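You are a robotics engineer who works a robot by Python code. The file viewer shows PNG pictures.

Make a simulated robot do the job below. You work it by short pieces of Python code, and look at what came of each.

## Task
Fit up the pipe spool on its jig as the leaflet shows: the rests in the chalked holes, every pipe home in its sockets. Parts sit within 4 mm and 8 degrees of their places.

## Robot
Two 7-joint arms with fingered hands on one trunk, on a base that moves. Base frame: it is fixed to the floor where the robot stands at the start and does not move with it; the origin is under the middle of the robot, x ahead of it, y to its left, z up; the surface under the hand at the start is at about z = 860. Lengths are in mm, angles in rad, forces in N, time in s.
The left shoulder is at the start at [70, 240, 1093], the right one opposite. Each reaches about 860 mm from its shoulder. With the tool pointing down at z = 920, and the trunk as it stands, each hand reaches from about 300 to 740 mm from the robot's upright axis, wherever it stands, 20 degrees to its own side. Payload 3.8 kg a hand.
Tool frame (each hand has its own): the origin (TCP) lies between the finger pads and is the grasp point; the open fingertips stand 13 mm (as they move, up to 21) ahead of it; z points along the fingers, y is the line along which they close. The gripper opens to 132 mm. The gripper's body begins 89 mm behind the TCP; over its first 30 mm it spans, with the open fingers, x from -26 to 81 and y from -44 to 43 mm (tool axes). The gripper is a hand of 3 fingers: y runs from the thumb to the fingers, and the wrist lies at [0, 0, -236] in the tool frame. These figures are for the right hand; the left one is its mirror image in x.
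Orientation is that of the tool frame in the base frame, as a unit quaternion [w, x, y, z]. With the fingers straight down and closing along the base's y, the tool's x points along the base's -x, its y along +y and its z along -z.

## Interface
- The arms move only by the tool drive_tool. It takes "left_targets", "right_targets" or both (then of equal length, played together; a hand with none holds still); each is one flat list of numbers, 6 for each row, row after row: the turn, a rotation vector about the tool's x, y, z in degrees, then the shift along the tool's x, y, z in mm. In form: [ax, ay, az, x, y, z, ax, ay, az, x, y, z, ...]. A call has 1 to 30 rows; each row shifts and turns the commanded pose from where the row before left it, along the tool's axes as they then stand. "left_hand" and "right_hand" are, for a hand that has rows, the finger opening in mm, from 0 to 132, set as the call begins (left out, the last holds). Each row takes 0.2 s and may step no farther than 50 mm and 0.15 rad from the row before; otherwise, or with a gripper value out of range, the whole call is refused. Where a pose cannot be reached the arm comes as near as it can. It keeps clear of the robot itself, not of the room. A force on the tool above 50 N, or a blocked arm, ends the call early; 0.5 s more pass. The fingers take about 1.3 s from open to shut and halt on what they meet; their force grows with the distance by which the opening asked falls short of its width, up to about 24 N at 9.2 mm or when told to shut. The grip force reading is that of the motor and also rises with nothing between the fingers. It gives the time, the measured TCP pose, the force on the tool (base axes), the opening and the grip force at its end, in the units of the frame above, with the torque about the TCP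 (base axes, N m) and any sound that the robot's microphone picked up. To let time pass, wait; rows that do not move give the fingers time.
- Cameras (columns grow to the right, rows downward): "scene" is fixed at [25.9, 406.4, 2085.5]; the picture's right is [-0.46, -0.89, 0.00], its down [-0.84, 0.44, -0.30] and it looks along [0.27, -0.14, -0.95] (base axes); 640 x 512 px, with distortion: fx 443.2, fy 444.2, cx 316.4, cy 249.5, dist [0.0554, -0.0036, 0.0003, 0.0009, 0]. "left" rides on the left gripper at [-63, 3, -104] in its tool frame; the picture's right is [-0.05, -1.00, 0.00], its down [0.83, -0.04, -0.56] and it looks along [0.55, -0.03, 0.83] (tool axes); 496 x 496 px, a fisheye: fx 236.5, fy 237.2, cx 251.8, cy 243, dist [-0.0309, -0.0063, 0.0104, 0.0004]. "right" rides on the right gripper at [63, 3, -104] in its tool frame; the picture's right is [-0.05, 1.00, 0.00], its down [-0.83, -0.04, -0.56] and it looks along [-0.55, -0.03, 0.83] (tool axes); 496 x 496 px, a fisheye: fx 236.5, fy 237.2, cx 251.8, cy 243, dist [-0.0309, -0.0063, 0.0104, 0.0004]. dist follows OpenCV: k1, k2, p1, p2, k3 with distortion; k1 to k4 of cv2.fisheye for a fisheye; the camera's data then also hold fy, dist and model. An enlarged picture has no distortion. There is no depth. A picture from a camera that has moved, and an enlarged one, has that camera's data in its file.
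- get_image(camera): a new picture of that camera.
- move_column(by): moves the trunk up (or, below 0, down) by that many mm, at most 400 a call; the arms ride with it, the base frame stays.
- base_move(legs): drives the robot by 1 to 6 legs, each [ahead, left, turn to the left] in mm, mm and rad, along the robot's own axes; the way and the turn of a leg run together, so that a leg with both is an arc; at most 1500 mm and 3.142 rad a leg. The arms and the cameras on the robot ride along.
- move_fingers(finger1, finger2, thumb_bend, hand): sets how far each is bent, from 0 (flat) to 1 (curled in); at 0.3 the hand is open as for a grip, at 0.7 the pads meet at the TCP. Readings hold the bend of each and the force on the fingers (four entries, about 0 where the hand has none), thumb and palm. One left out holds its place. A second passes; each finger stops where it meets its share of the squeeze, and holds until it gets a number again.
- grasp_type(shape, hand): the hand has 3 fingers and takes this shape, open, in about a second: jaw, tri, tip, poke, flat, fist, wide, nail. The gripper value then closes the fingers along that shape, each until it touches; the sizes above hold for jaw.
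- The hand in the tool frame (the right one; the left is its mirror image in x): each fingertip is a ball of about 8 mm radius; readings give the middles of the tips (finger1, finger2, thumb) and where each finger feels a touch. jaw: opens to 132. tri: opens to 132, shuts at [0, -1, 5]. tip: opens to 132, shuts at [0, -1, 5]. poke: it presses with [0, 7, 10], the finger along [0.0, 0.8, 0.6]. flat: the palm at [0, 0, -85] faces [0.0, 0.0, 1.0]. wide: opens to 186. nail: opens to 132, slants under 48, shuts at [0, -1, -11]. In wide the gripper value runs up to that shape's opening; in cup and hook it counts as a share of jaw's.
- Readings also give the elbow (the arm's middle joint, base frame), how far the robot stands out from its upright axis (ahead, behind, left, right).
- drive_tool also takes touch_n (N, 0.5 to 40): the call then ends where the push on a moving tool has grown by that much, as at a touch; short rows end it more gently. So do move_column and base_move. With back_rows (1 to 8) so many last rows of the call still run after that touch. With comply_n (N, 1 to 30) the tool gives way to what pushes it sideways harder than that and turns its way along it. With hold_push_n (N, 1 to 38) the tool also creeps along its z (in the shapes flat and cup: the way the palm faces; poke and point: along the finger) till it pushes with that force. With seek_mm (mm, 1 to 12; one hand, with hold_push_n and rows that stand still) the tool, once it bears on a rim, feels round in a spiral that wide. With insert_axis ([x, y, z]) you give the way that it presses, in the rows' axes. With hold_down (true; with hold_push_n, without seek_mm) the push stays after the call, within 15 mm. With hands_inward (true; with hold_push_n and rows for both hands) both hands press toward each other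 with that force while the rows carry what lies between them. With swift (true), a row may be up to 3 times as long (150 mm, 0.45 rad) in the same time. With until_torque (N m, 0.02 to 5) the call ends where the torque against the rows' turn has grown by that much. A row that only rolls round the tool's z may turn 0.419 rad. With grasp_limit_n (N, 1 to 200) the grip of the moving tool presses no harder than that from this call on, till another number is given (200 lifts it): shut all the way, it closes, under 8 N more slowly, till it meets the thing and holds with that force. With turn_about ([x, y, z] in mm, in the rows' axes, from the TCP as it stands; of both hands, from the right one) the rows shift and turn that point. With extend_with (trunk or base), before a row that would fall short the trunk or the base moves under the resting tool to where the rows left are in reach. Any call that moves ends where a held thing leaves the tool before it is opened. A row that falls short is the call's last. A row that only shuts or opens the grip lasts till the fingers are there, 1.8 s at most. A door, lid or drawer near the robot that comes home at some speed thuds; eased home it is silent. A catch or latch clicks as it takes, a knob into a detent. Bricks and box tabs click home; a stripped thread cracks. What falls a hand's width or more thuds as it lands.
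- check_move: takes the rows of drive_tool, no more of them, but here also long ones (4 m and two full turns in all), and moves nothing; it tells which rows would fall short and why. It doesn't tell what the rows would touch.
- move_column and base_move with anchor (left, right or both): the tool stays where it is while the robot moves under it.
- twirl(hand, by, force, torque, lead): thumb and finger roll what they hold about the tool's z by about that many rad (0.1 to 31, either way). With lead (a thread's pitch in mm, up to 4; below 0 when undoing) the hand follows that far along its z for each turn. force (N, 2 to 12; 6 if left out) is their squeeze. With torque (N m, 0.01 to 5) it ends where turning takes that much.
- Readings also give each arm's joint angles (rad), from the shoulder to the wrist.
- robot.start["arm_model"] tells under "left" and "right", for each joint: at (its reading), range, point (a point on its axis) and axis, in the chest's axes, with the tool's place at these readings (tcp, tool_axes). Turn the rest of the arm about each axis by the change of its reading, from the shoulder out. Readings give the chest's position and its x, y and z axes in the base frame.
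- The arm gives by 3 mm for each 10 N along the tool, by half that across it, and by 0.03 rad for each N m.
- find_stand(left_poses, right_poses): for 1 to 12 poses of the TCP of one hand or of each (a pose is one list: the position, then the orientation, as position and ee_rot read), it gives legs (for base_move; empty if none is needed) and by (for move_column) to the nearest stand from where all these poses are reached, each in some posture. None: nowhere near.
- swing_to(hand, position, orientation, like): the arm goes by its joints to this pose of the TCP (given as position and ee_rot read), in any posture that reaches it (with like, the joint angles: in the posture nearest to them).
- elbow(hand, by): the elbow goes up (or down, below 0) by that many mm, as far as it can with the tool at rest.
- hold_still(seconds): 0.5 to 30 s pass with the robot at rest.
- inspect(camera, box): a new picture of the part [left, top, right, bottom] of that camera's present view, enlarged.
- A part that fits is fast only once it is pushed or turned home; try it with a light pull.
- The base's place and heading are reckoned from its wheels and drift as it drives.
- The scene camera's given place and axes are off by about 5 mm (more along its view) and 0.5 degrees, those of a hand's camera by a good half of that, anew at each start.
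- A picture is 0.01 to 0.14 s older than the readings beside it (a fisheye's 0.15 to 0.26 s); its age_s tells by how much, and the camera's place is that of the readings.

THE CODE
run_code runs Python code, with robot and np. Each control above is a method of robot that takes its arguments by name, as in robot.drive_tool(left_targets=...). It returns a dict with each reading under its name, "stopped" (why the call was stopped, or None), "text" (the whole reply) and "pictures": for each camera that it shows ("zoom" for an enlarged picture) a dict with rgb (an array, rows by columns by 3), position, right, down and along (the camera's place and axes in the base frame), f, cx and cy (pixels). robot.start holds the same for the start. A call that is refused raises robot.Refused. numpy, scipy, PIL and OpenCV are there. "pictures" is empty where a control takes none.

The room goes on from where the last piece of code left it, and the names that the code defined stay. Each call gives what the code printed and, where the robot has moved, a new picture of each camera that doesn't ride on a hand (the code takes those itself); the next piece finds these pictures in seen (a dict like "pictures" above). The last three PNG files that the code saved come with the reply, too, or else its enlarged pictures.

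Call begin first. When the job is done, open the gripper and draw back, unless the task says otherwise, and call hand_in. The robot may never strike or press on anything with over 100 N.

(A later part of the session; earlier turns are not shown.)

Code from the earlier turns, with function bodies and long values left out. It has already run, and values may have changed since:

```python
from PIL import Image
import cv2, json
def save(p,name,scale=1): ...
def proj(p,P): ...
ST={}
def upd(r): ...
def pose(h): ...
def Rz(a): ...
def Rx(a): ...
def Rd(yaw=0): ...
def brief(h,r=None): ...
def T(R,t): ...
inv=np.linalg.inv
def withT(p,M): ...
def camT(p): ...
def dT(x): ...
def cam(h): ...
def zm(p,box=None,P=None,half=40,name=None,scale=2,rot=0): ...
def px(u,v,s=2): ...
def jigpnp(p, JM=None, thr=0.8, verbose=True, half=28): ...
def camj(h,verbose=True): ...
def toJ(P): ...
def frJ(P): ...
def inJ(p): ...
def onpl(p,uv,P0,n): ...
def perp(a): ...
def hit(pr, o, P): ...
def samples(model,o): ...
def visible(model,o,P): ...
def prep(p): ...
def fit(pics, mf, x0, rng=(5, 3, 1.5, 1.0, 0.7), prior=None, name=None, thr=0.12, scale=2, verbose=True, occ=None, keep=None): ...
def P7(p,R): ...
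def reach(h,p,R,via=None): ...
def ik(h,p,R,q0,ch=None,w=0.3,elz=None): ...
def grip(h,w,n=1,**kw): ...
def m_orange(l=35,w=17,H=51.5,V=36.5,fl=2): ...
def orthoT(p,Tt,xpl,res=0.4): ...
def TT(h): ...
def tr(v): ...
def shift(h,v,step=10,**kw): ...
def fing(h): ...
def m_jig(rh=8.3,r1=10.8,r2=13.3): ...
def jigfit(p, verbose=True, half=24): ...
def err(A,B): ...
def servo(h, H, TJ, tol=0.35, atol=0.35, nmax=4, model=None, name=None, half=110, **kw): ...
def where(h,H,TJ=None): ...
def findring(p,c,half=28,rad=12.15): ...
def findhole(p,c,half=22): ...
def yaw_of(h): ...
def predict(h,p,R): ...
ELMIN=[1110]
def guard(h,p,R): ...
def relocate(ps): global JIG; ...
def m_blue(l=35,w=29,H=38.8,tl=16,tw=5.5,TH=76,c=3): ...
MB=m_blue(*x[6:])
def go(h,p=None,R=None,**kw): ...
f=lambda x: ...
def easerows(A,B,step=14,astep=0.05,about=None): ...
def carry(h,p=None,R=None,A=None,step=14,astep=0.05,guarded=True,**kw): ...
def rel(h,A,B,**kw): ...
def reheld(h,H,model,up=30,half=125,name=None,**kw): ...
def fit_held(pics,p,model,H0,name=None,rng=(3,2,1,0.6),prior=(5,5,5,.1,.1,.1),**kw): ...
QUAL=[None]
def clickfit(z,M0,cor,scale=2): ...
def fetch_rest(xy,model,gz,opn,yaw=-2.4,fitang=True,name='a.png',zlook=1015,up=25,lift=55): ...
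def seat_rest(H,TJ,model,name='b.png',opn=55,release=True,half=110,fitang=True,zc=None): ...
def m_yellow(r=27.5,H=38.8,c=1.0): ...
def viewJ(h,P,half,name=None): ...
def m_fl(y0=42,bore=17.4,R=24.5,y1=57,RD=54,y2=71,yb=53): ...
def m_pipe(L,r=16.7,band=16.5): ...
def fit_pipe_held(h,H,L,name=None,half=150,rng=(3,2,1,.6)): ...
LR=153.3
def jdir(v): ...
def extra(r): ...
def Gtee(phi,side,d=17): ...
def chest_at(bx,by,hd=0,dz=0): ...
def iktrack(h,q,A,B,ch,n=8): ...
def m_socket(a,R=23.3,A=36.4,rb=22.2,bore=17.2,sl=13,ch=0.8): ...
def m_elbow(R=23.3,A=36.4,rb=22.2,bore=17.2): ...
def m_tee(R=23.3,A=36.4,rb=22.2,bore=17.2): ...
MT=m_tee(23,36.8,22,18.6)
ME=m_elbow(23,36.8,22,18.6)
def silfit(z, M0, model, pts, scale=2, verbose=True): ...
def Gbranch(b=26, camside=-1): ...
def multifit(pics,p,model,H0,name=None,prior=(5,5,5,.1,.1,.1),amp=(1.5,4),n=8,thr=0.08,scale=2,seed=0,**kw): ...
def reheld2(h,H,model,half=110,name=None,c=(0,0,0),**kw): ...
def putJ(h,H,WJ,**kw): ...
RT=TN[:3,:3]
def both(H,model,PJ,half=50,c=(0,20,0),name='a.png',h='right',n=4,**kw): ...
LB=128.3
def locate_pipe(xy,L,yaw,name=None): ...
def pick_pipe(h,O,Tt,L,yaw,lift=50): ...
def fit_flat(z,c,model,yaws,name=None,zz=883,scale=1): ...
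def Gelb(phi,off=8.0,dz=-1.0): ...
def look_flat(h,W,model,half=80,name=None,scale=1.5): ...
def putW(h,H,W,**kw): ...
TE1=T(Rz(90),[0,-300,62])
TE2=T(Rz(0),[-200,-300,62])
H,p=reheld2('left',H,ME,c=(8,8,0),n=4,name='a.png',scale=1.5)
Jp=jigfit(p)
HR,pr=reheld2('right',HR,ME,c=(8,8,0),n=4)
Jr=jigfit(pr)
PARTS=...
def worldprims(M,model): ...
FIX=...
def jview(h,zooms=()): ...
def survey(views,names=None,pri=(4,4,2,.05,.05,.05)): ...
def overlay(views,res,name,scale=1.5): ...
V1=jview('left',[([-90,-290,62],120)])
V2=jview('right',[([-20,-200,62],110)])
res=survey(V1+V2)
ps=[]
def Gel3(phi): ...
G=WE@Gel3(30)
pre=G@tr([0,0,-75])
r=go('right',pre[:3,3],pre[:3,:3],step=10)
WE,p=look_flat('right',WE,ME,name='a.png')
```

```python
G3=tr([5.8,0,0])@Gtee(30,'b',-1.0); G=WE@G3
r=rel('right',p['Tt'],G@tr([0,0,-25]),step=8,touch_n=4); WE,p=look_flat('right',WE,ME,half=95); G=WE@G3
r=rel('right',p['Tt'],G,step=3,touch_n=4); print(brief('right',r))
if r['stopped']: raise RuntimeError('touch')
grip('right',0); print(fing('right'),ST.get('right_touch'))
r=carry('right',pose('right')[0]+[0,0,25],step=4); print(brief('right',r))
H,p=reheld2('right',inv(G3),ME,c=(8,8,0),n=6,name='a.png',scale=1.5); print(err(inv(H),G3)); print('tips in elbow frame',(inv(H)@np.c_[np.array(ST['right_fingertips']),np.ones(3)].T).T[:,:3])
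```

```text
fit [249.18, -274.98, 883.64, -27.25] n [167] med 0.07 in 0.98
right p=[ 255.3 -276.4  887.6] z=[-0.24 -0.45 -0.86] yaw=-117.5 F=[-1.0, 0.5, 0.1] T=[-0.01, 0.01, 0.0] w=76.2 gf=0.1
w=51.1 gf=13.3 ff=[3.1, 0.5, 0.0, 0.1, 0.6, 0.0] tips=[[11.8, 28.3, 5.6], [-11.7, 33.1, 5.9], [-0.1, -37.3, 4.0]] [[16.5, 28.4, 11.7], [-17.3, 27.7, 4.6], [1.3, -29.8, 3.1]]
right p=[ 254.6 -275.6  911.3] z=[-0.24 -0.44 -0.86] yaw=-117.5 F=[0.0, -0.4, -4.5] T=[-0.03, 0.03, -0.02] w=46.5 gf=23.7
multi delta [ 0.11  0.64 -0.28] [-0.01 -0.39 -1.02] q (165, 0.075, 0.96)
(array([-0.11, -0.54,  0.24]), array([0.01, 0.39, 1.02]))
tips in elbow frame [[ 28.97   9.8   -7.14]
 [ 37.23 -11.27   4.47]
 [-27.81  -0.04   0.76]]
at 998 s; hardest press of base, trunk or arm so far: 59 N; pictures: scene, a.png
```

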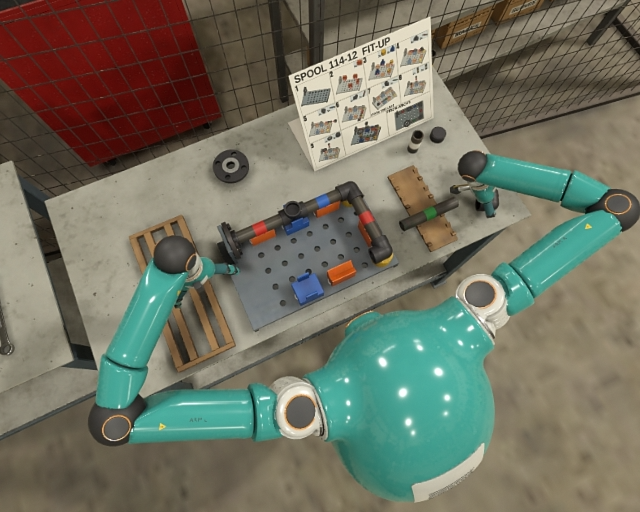

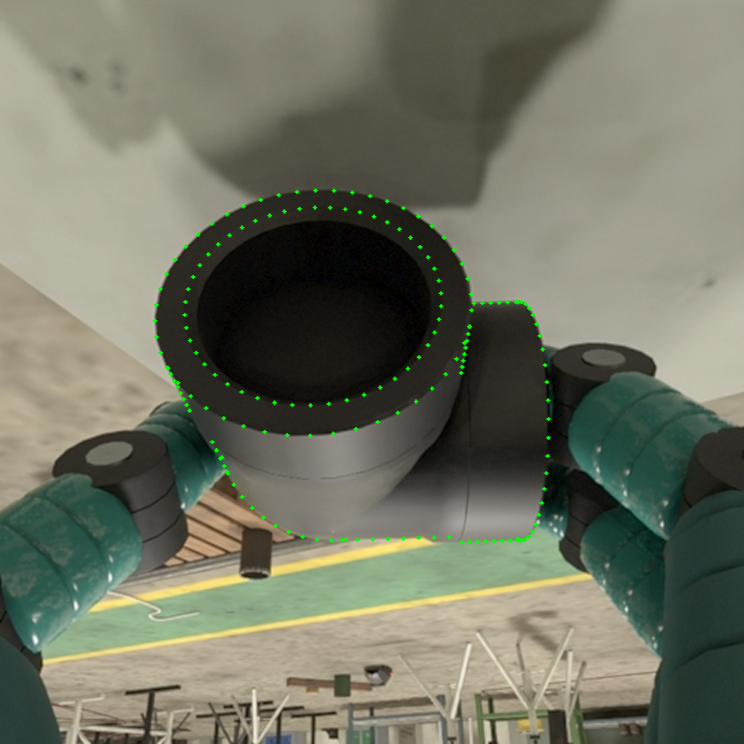

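```python
r=carry('right',[330,-250,960],Rd(-90)); r=carry('right',[370,-100,1030],Rd(-10)); r=carry('right',[350,220,1030],Rd(-2))
H,p=reheld2('right',H,ME,c=(8,8,0),n=4)
TN3=T(RT,[-200,-77,62]); ELMIN[0]=1040
putJ('right',H,tr([0,0,52])@TN3); print(brief('right'),ST['right_joint angles'],ST['right_elbow'])
H,p=reheld2('right',H,ME,c=(8,8,0),n=6,name='a.png',scale=1.5); Jp=jigfit(p); print(err(inv(Jp)@p['Tt']@H,TN3)); print(fing('right'))
```

```text
multi delta [ 0.24 -0.26 -1.44] [-0.17 -1.77 -1.  ] q (120, 0.118, 0.81)
right p=[ 268.4  308.2 1005.8] z=[-0.86  0.01 -0.5 ] yaw=0.2 F=[-0.3, 0.3, -4.5] T=[0.03, -0.03, -0.01] w=43.5 gf=23.8 [1.943, 0.372, -1.175, 1.187, 2.534, -1.904, -0.124] [344.1, 35.2, 1099.5]
multi delta [ 0.29 -0.72 -0.46] [-3.37 -0.19 -0.88] q (132, 0.101, 0.82)
jig n 3 res 0.07 d at tcp [-0.87  0.22 -0.94]
(array([-1.48,  0.14, 48.8 ]), array([-1.27, -3.67, -0.06]))
w=43.5 gf=23.6 ff=[16.8, 14.7, 0.1, 0.1, 23.8, 0.0] tips=[[12.5, 22.8, 4.9], [-11.8, 28.2, 4.3], [-0.1, -32.3, 3.7]]
at 1020 s; hardest press of base, trunk or arm so far: 59 N; pictures: scene, a.png
```

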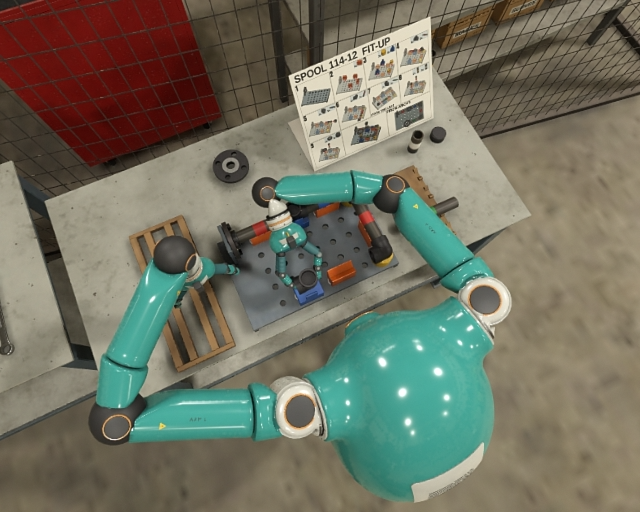

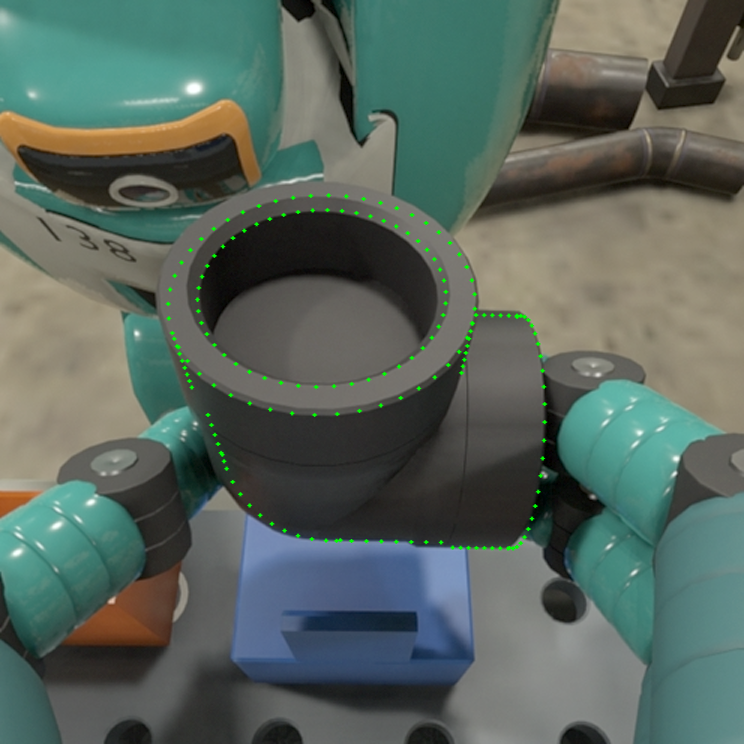

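```python
def m_socket2(a,R=23,A=36.8,rb=22,sl=13):
    a=np.array(a,float)
    return [('cyl',a*(A-sl),a*(A-0.4),R,{'c0':0,'n':8}),('cyl',a*0,a*(A-sl),rb,{'c0':0,'c1':0,'n':8}),('circ',a*A,a,18.6)]
z=zm(p,P=(p['Tt']@H@[8,8,0,1])[:3],half=110); best=None
for roll in (0,-2,-4):
    x=fit([z],lambda x:(p['Tt']@inv(G3)@T(Rx(roll),[0,0,0])@dT(x),ME),np.zeros(6),rng=(1.5,1,.6),prior=(2,2,2,.05,.05,.05),thr=0.08,verbose=False); print(roll,x[:3],np.degrees(x[3:]),QUAL[0])
    sc=QUAL[0][0]*QUAL[0][2]
    if best is None or sc>best[0]: best=(sc,inv(G3)@T(Rx(roll),[0,0,0])@dT(x))
H=fit_held([z],p,ME,best[1],rng=(.8,.6),thr=0.08,name='a.png',scale=1.5); print(err(inv(Jp)@p['Tt']@H,TN3))
zc=zm(p,P=frJ([-185,-75,50]),half=80); xb=fit([withT(zc,inv(Jp)@camT(zc))],lambda x:(T(Rz(-90),x),MB),[-200,-75,1.2],rng=(3,2,1,.6),prior=[3,3,1.5],keep=lambda P:(P[:,1]>0))
```

```text
0 [ 0.2   1.29 -0.72] [ 0.91 -1.33 -1.24] (103, 0.136, 0.69)
-2 [ 0.36  0.78 -0.96] [ 1.52 -1.54 -0.87] (103, 0.115, 0.82)
-4 [ 0.01  0.77 -0.49] [ 0.93 -0.25 -1.42] (100, 0.131, 0.81)
held delta [ 0.02 -0.07 -0.15] [ 0.18 -0.14 -0.1 ] q (109, 0.096, 0.8)
(array([-0.45, -0.1 , 49.83]), array([ 0.68, -0.39,  0.58]))
fit [-199.23, -74.17, -1.22] n [119] med 0.082 in 0.88
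at 1020 s; hardest press of base, trunk or arm so far: 59 N; pictures: a.png
```

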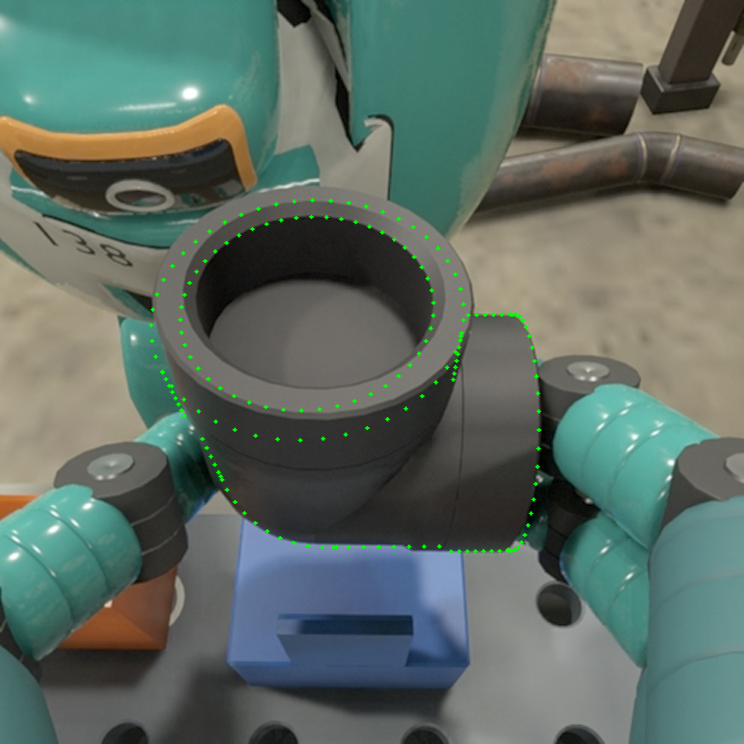

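```python
import inspect as _i
print(ST.keys())
print(np.round(H,2)); print(np.round(TN3,2))
pl=cam('left'); pr=cam('right')
save(pl,'l.png'); save(pr,'r.png')
```

```text
dict_keys(['stopped', 'clock', 'left_position', 'left_ee_rot', 'left_contact_force', 'left_mean force', 'left_wrist_torque', 'left_grip_width', 'left_finger_force', 'left_shape', 'left_bend', 'left_finger forces', 'left_fingertips', 'left_joint angles', 'left_elbow', 'right_position', 'right_ee_rot', 'right_contact_force', 'right_mean force', 'right_wrist_torque', 'right_grip_width', 'right_finger_force', 'right_shape', 'right_bend', 'right_finger forces', 'right_fingertips', 'right_joint angles', 'right_elbow', 'trunk travel left (down, up)', 'robot x, y, heading', 'stands out', 'chest position', 'chest axes', "left joints allow a turn about the tool's z of", "right joints allow a turn about the tool's z of", 'left_touch', 'stopped in row 10 (left hand)', 'stopped in row 9 (left hand)', 'stopped in row 13 (left hand)', 'stopped in row 11 (left hand)', 'the left forearm leant on something, up to 59 N', 'hardest press of base, trunk or arm so far', 'stops so far', 'stopped in row 7 (left hand)', 'the left forearm leant on something, up to 45 N', 'the left forearm leant on something, up to 29 N', 'stopped in row 14 (left hand)', 'heard', 'stopped in row 5 (left hand)', 'right_touch', 'stopped in row 12 (right hand)', 'stopped in row 19 (right hand)', 'stopped in row 7 (right hand)', 'stopped in row 9 (right hand)', 'stopped in row 1 (right hand)', 'stopped in row 10 (right hand)', 'stopped in row 6 (right hand)', 'stopped in row 21 (right hand)', 'stopped in row 22 (left hand)', 'stopped in row 23 (right hand)', 'stopped in row 20 (left hand)'])
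[[-0.03  0.87 -0.49  1.15]
 [ 1.    0.02 -0.03 -5.41]
 [-0.02 -0.5  -0.87  4.15]
 [ 0.    0.    0.    1.  ]]
[[   0.    0.    1. -200.]
 [   1.    0.    0.  -77.]
 [   0.    1.    0.   62.]
 [   0.    0.    0.    1.]]
at 1021 s; hardest press of base, trunk or arm so far: 59 N; pictures: scene, l.png, r.png
```

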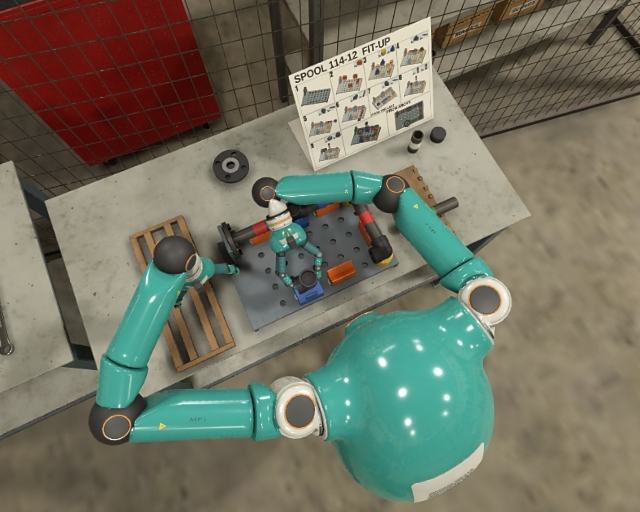

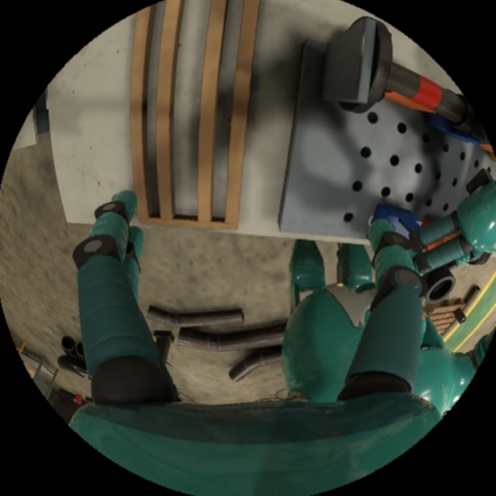

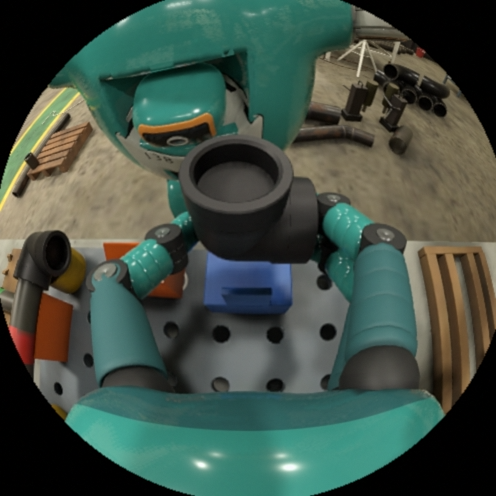

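```python
import dis
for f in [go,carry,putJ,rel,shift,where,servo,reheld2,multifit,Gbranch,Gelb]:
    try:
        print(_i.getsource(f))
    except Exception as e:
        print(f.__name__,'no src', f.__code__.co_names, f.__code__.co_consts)
print(np.round(Gbranch(26),2)); print(np.round(Gelb(0),2))
print(type(ME))
print(PARTS.keys())
```

```text
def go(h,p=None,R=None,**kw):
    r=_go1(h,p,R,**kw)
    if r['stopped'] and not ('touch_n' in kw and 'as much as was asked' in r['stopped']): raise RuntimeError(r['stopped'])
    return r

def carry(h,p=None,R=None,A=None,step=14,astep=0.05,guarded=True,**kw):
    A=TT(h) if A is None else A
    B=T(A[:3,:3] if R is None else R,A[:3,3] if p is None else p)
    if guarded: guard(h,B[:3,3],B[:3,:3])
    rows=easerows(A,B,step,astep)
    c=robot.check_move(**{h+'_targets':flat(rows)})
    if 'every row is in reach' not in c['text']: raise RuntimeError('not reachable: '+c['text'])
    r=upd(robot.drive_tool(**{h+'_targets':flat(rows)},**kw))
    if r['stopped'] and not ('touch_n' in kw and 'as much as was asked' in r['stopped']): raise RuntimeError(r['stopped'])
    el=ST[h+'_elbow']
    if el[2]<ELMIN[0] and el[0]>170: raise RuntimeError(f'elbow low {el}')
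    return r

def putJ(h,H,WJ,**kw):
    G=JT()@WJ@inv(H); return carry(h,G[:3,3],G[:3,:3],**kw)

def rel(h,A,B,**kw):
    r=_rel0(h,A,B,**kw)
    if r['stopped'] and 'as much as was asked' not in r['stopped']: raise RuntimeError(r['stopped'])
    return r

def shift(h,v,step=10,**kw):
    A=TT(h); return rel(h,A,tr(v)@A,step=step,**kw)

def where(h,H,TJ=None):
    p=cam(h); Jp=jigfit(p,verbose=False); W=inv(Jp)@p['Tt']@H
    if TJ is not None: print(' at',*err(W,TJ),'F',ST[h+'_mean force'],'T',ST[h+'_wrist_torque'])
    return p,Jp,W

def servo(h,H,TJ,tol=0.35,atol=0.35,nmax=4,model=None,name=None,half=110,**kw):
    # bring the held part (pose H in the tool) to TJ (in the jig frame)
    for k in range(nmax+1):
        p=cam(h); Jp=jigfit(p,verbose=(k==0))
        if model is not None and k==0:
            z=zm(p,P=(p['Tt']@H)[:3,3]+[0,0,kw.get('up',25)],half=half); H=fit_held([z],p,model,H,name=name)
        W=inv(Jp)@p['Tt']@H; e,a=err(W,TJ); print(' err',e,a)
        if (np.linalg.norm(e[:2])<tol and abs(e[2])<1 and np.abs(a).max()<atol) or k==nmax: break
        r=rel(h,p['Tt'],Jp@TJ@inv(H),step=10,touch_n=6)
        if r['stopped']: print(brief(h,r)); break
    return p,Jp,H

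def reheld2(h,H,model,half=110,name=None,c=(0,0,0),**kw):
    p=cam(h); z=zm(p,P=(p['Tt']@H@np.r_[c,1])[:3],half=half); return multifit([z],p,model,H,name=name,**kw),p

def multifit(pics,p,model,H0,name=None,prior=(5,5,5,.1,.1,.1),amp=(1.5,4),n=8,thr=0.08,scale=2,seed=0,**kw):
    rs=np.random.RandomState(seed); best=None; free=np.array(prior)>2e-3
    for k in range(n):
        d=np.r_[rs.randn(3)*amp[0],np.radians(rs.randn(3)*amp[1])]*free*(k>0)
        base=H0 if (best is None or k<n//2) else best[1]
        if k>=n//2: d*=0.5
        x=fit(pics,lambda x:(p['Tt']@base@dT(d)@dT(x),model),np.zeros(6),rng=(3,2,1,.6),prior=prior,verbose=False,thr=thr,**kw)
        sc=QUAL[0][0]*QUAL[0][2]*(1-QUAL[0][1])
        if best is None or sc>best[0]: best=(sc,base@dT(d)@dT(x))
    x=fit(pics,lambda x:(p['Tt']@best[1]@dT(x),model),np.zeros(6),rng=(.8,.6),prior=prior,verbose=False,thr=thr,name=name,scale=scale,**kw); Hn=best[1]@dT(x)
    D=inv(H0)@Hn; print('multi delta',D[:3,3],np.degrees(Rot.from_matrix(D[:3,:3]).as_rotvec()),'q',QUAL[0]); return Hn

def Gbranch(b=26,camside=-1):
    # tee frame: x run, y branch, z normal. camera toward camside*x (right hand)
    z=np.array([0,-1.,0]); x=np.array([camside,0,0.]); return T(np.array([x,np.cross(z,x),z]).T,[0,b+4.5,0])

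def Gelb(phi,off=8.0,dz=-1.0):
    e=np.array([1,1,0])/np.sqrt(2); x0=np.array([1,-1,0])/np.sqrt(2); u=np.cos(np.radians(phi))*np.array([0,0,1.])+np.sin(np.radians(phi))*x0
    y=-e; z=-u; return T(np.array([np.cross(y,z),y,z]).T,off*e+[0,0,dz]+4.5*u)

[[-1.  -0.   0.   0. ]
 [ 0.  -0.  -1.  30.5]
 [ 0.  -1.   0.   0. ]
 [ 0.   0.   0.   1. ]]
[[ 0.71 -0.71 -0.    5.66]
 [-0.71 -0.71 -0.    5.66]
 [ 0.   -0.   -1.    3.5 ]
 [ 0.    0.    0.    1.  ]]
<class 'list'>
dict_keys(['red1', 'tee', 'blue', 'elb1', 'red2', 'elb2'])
at 1021 s; hardest press of base, trunk or arm so far: 59 N; pictures: none, as the robot has not moved
```

```python
H2,p=reheld2('right',H,ME,half=110,name='a.png',c=(5,15,0),n=12,amp=(1.5,5))
Jp=jigfit(p); W=inv(Jp)@p['Tt']@H2; print(err(W,TN3))
z=zm(p,P=(p['Tt']@H@np.r_[5,15,0,1])[:3],half=110,name='b.png')
```

```text
multi delta [-1.44  2.96  0.41] [-1.95  0.46 -4.74] q (145, 0.054, 0.99)
jig n 3 res 0.07 d at tcp [-0.98  0.12 -0.91]
(array([-0.14, -1.67, 52.85]), array([-4.03, -2.44,  1.02]))
at 1021 s; hardest press of base, trunk or arm so far: 59 N; pictures: scene, a.png, b.png
```

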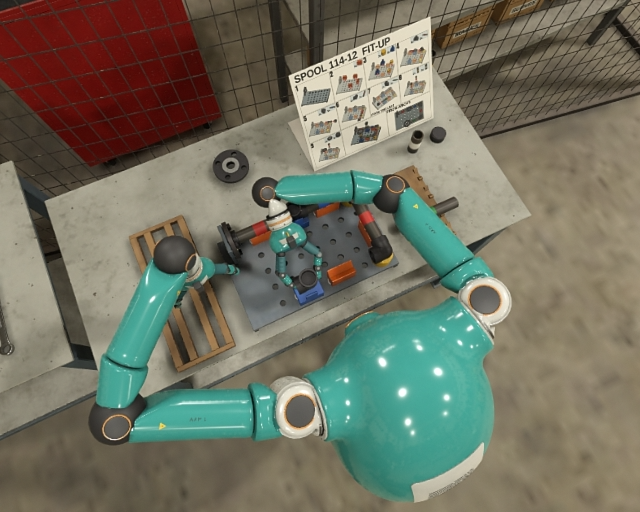

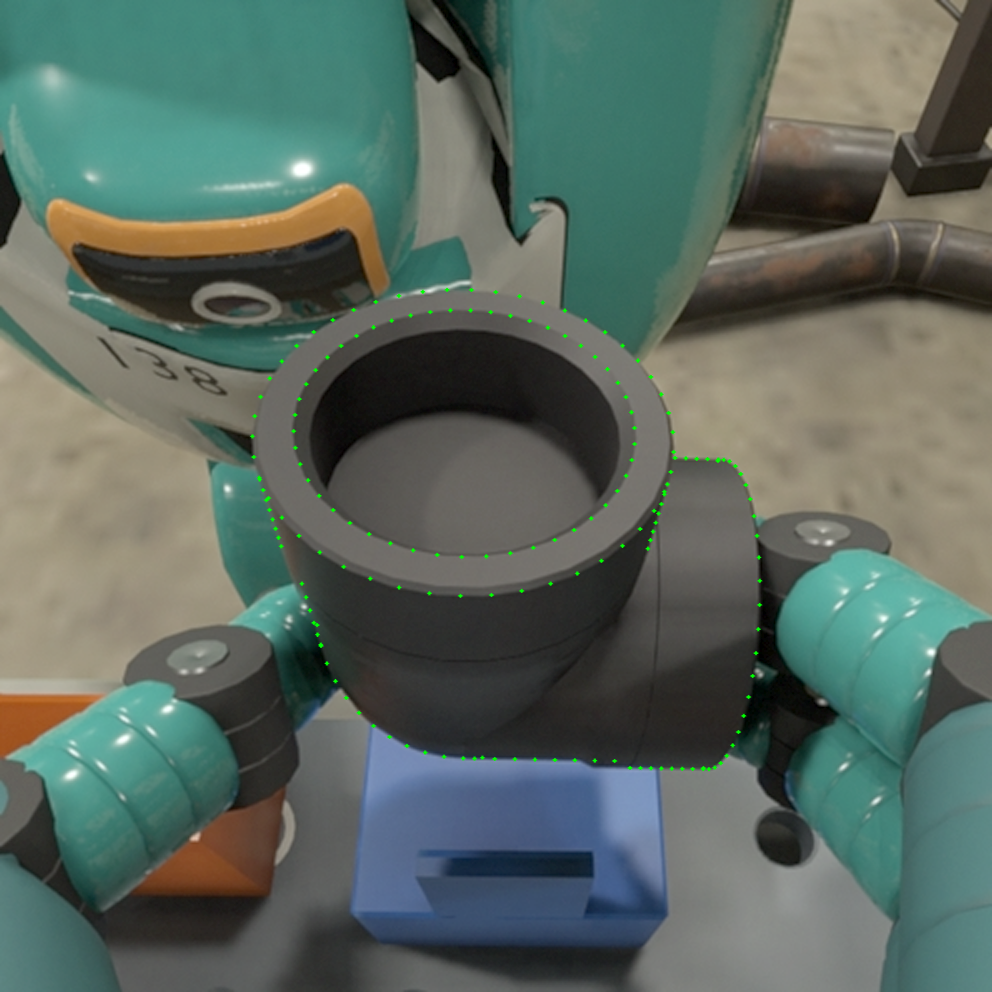

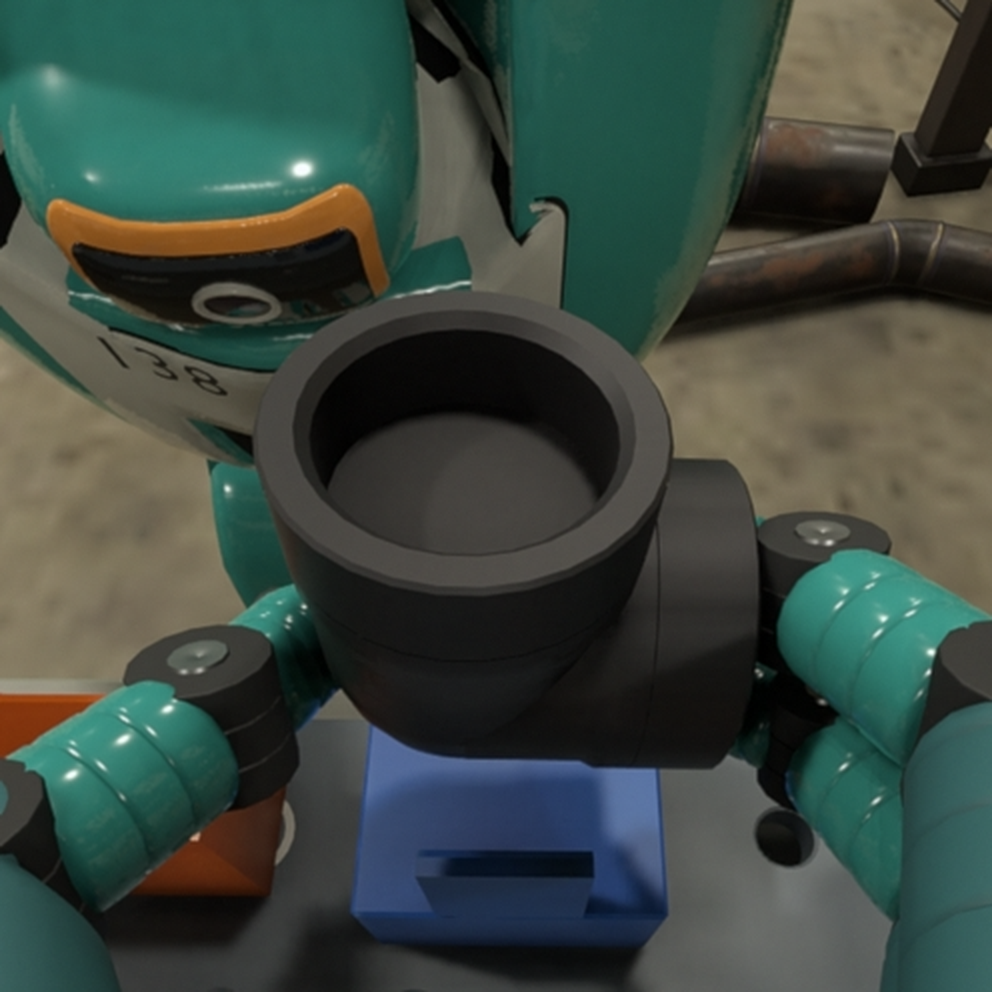

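```python
H=H2; ELMIN[0]=1020
print(brief('right'), ST['right_elbow'])
TN3=T(RT,[-199.4,-77,62])
r=rel('right',p['Tt'],Jp@tr([0,0,24])@TN3@inv(H),step=4,touch_n=6); print(brief('right',r), ST['right_elbow'])
H2,p=reheld2('right',H,ME,half=130,name='a.png',c=(5,15,0),n=4,amp=(1,2))
Jp=jigfit(p); W=inv(Jp)@p['Tt']@H2; print(err(W,TN3)); save(p,'r.png',2)
```

```text
right p=[ 268.4  308.2 1005.7] z=[-0.86  0.01 -0.5 ] yaw=0.1 F=[-0.1, 0.4, -3.2] T=[0.02, -0.02, 0.01] w=43.5 gf=24.6 [342.7, 36.7, 1100.8]
right p=[268.8 311.2 977.7] z=[-0.88  0.06 -0.46] yaw=-0.9 F=[-0.1, -0.3, -4.1] T=[-0.01, -0.05, 0.0] w=43.5 gf=23.8 [342.5, 29.7, 1075.7]
multi delta [ 0.03 -0.06 -0.11] [ 0.1  -0.06  0.14] q (151, 0.061, 0.97)
jig n 3 res 0.02 d at tcp [0.44 0.01 0.09]
(array([ 0.28,  0.35, 25.44]), array([0.29, 0.26, 0.05]))
at 1024 s; hardest press of base, trunk or arm so far: 59 N; pictures: scene, a.png, r.png
```

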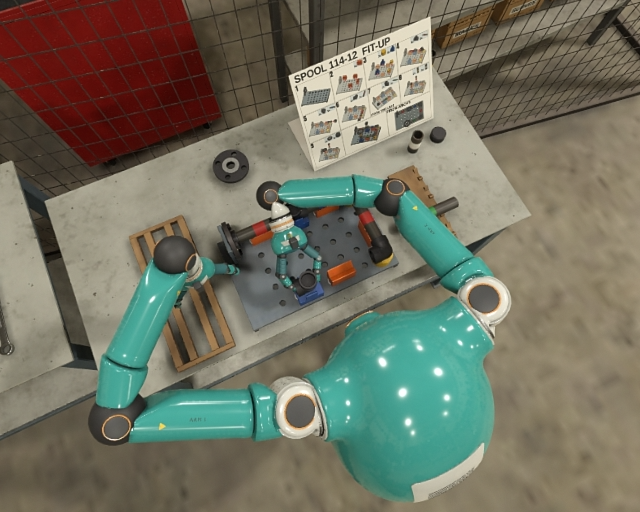

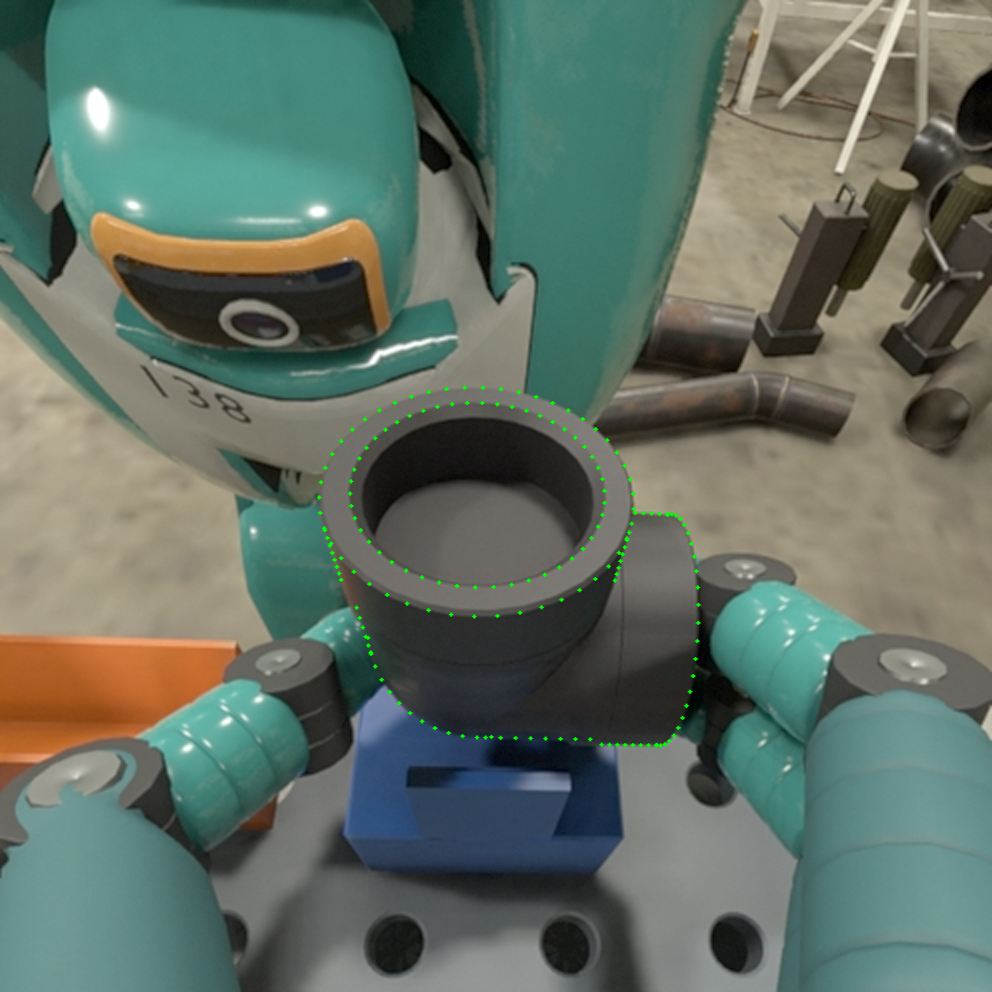

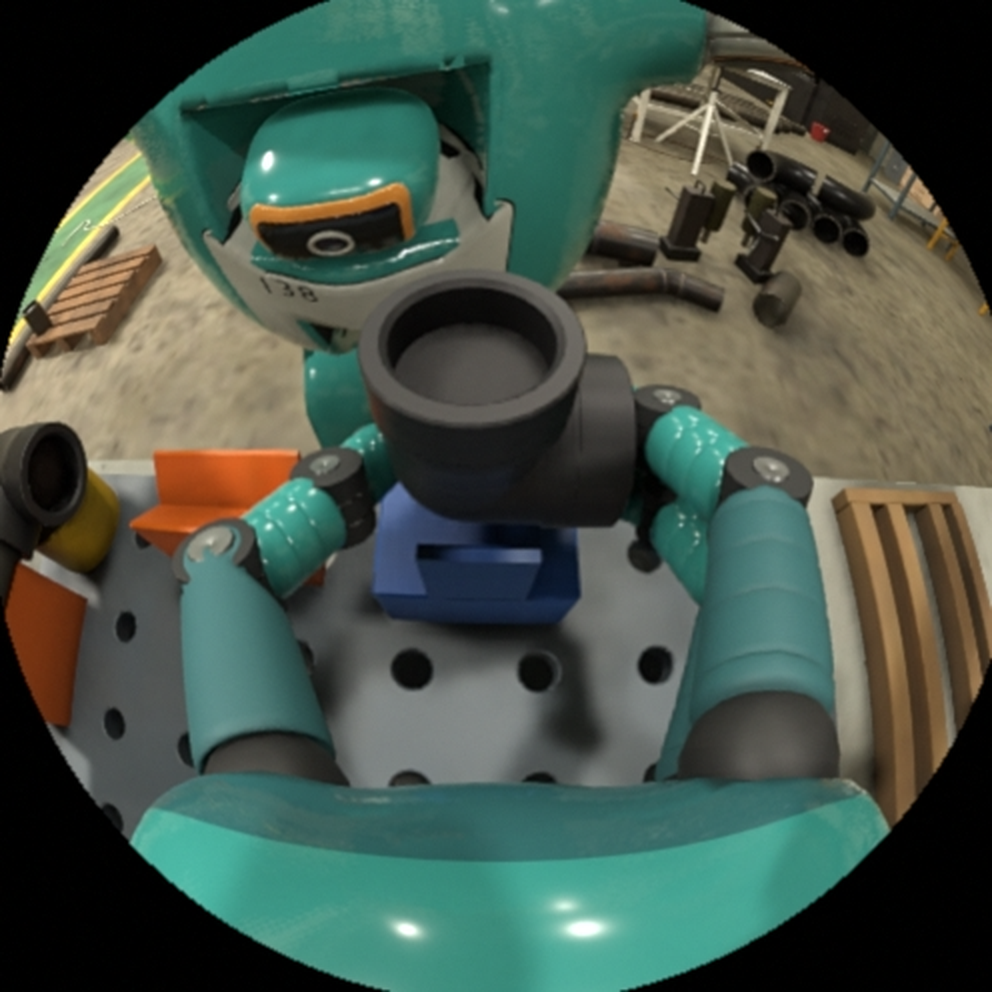

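```python
H=H2
r=rel('right',p['Tt'],Jp@tr([0,0,-1.5])@TN3@inv(H),step=2,touch_n=5); print(brief('right',r), ST['right_elbow'])
H2,p=reheld2('right',H,ME,half=130,name='a.png',c=(5,15,0),n=4,amp=(1,2))
Jp=jigfit(p); W=inv(Jp)@p['Tt']@H2; print(err(W,TN3)); save(p,'r.png',2); print(ST['right_mean force'],fing('right'))
```

```text
right p=[268.5 310.2 951.9] z=[-0.88  0.07 -0.46] yaw=-1.0 F=[0.2, 0.6, -1.5] T=[0.02, -0.03, 0.02] w=43.0 gf=24.0 [342.1, 32.8, 1059.1]
multi delta [-0.31  0.14  0.18] [ 0.22  0.23 -0.25] q (147, 0.063, 0.97)
jig n 3 res 0.04 d at tcp [ 0.53 -1.5  -0.48]
(array([-0.56, -1.87, -0.98]), array([0.12, 0.4 , 0.28]))
[0.28, 0.86, -1.11] w=43.0 gf=23.8 ff=[18.3, 15.4, 0.0, 0.0, 23.7, 0.0] tips=[[12.3, 23.8, 4.0], [-12.1, 27.7, 5.3], [-0.1, -32.3, 3.7]]
at 1028 s; hardest press of base, trunk or arm so far: 59 N; pictures: scene, a.png, r.png
```

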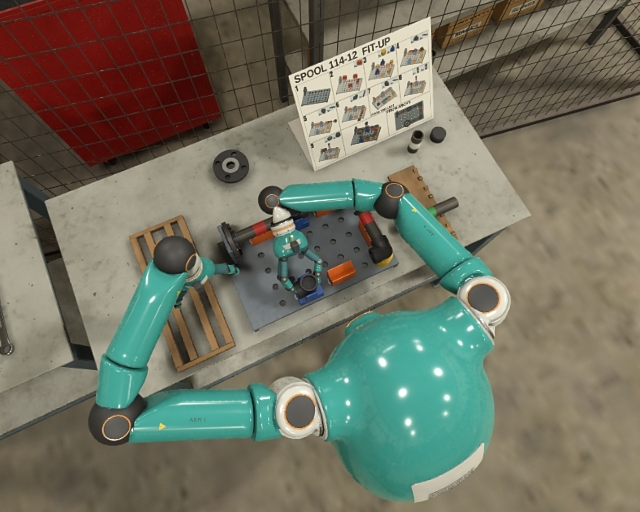

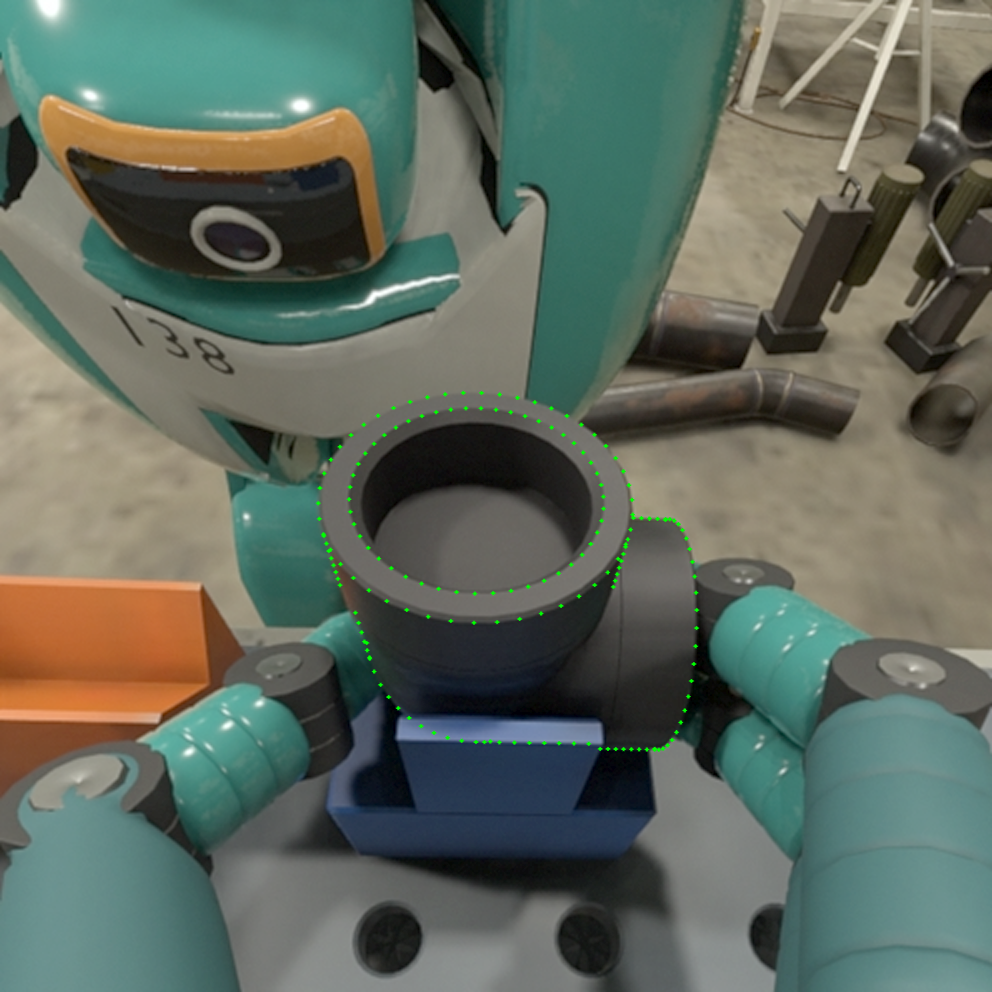

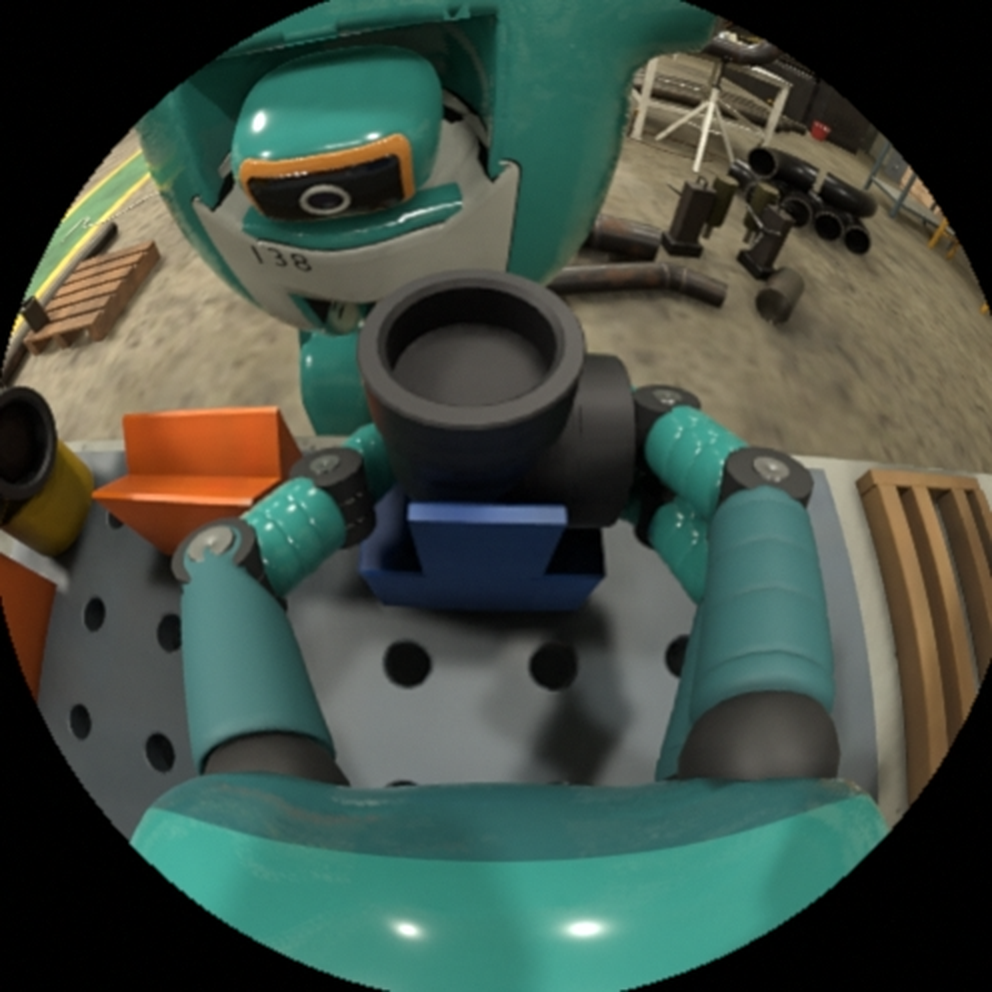

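```python
H=H2
r=shift('right',[0,0,-0.5],step=1,touch_n=3)
for w in (50,60,68):
    grip('right',w,2); print(fing('right'),ST['right_contact_force'])
H2,p=reheld2('right',H,ME,half=130,name='a.png',c=(5,15,0),n=6,amp=(2,3))
Jp=jigfit(p); W=inv(Jp)@p['Tt']@H2; print(err(W,TN3)); save(p,'r.png',2); print(ST['right_mean force'],fing('right'))
```

```text
w=47.9 gf=0.1 ff=[1.4, 1.2, 0.0, 0.0, 1.2, 0.1] tips=[[12.2, 26.2, 5.2], [-12.0, 32.6, 5.6], [0.2, -34.5, 3.3]] [0.0, 0.1, -0.7]
w=61.0 gf=0.1 ff=[0.0, 0.0, 0.0, 0.0, 0.0, 0.0] tips=[[11.8, 39.1, 6.0], [-12.1, 39.2, 4.9], [0.1, -40.1, 3.3]] [0.4, 0.5, -0.9]
w=67.7 gf=0.0 ff=[0.0, 0.0, 0.0, 0.0, 0.0, 0.0] tips=[[12.1, 42.0, 6.0], [-12.1, 41.8, 5.3], [0.1, -43.6, 4.2]] [0.8, 0.8, 1.1]
multi delta [ 2.36 -2.81 -1.74] [-2.62 -1.36  1.98] q (121, 0.098, 0.83)
jig n 3 res 0.06 d at tcp [ 0.14 -0.25 -0.15]
(array([-2.24,  0.49, -4.6 ]), array([ 2.11, -2.12, -1.11]))
[-0.33, 0.33, 0.11] w=68.1 gf=0.1 ff=[0.1, 0.0, 0.1, 0.0, 0.0, 0.0] tips=[[12.1, 42.0, 6.0], [-12.1, 41.8, 5.3], [0.1, -43.6, 4.2]]
at 1031 s; hardest press of base, trunk or arm so far: 59 N; pictures: scene, a.png, r.png
```

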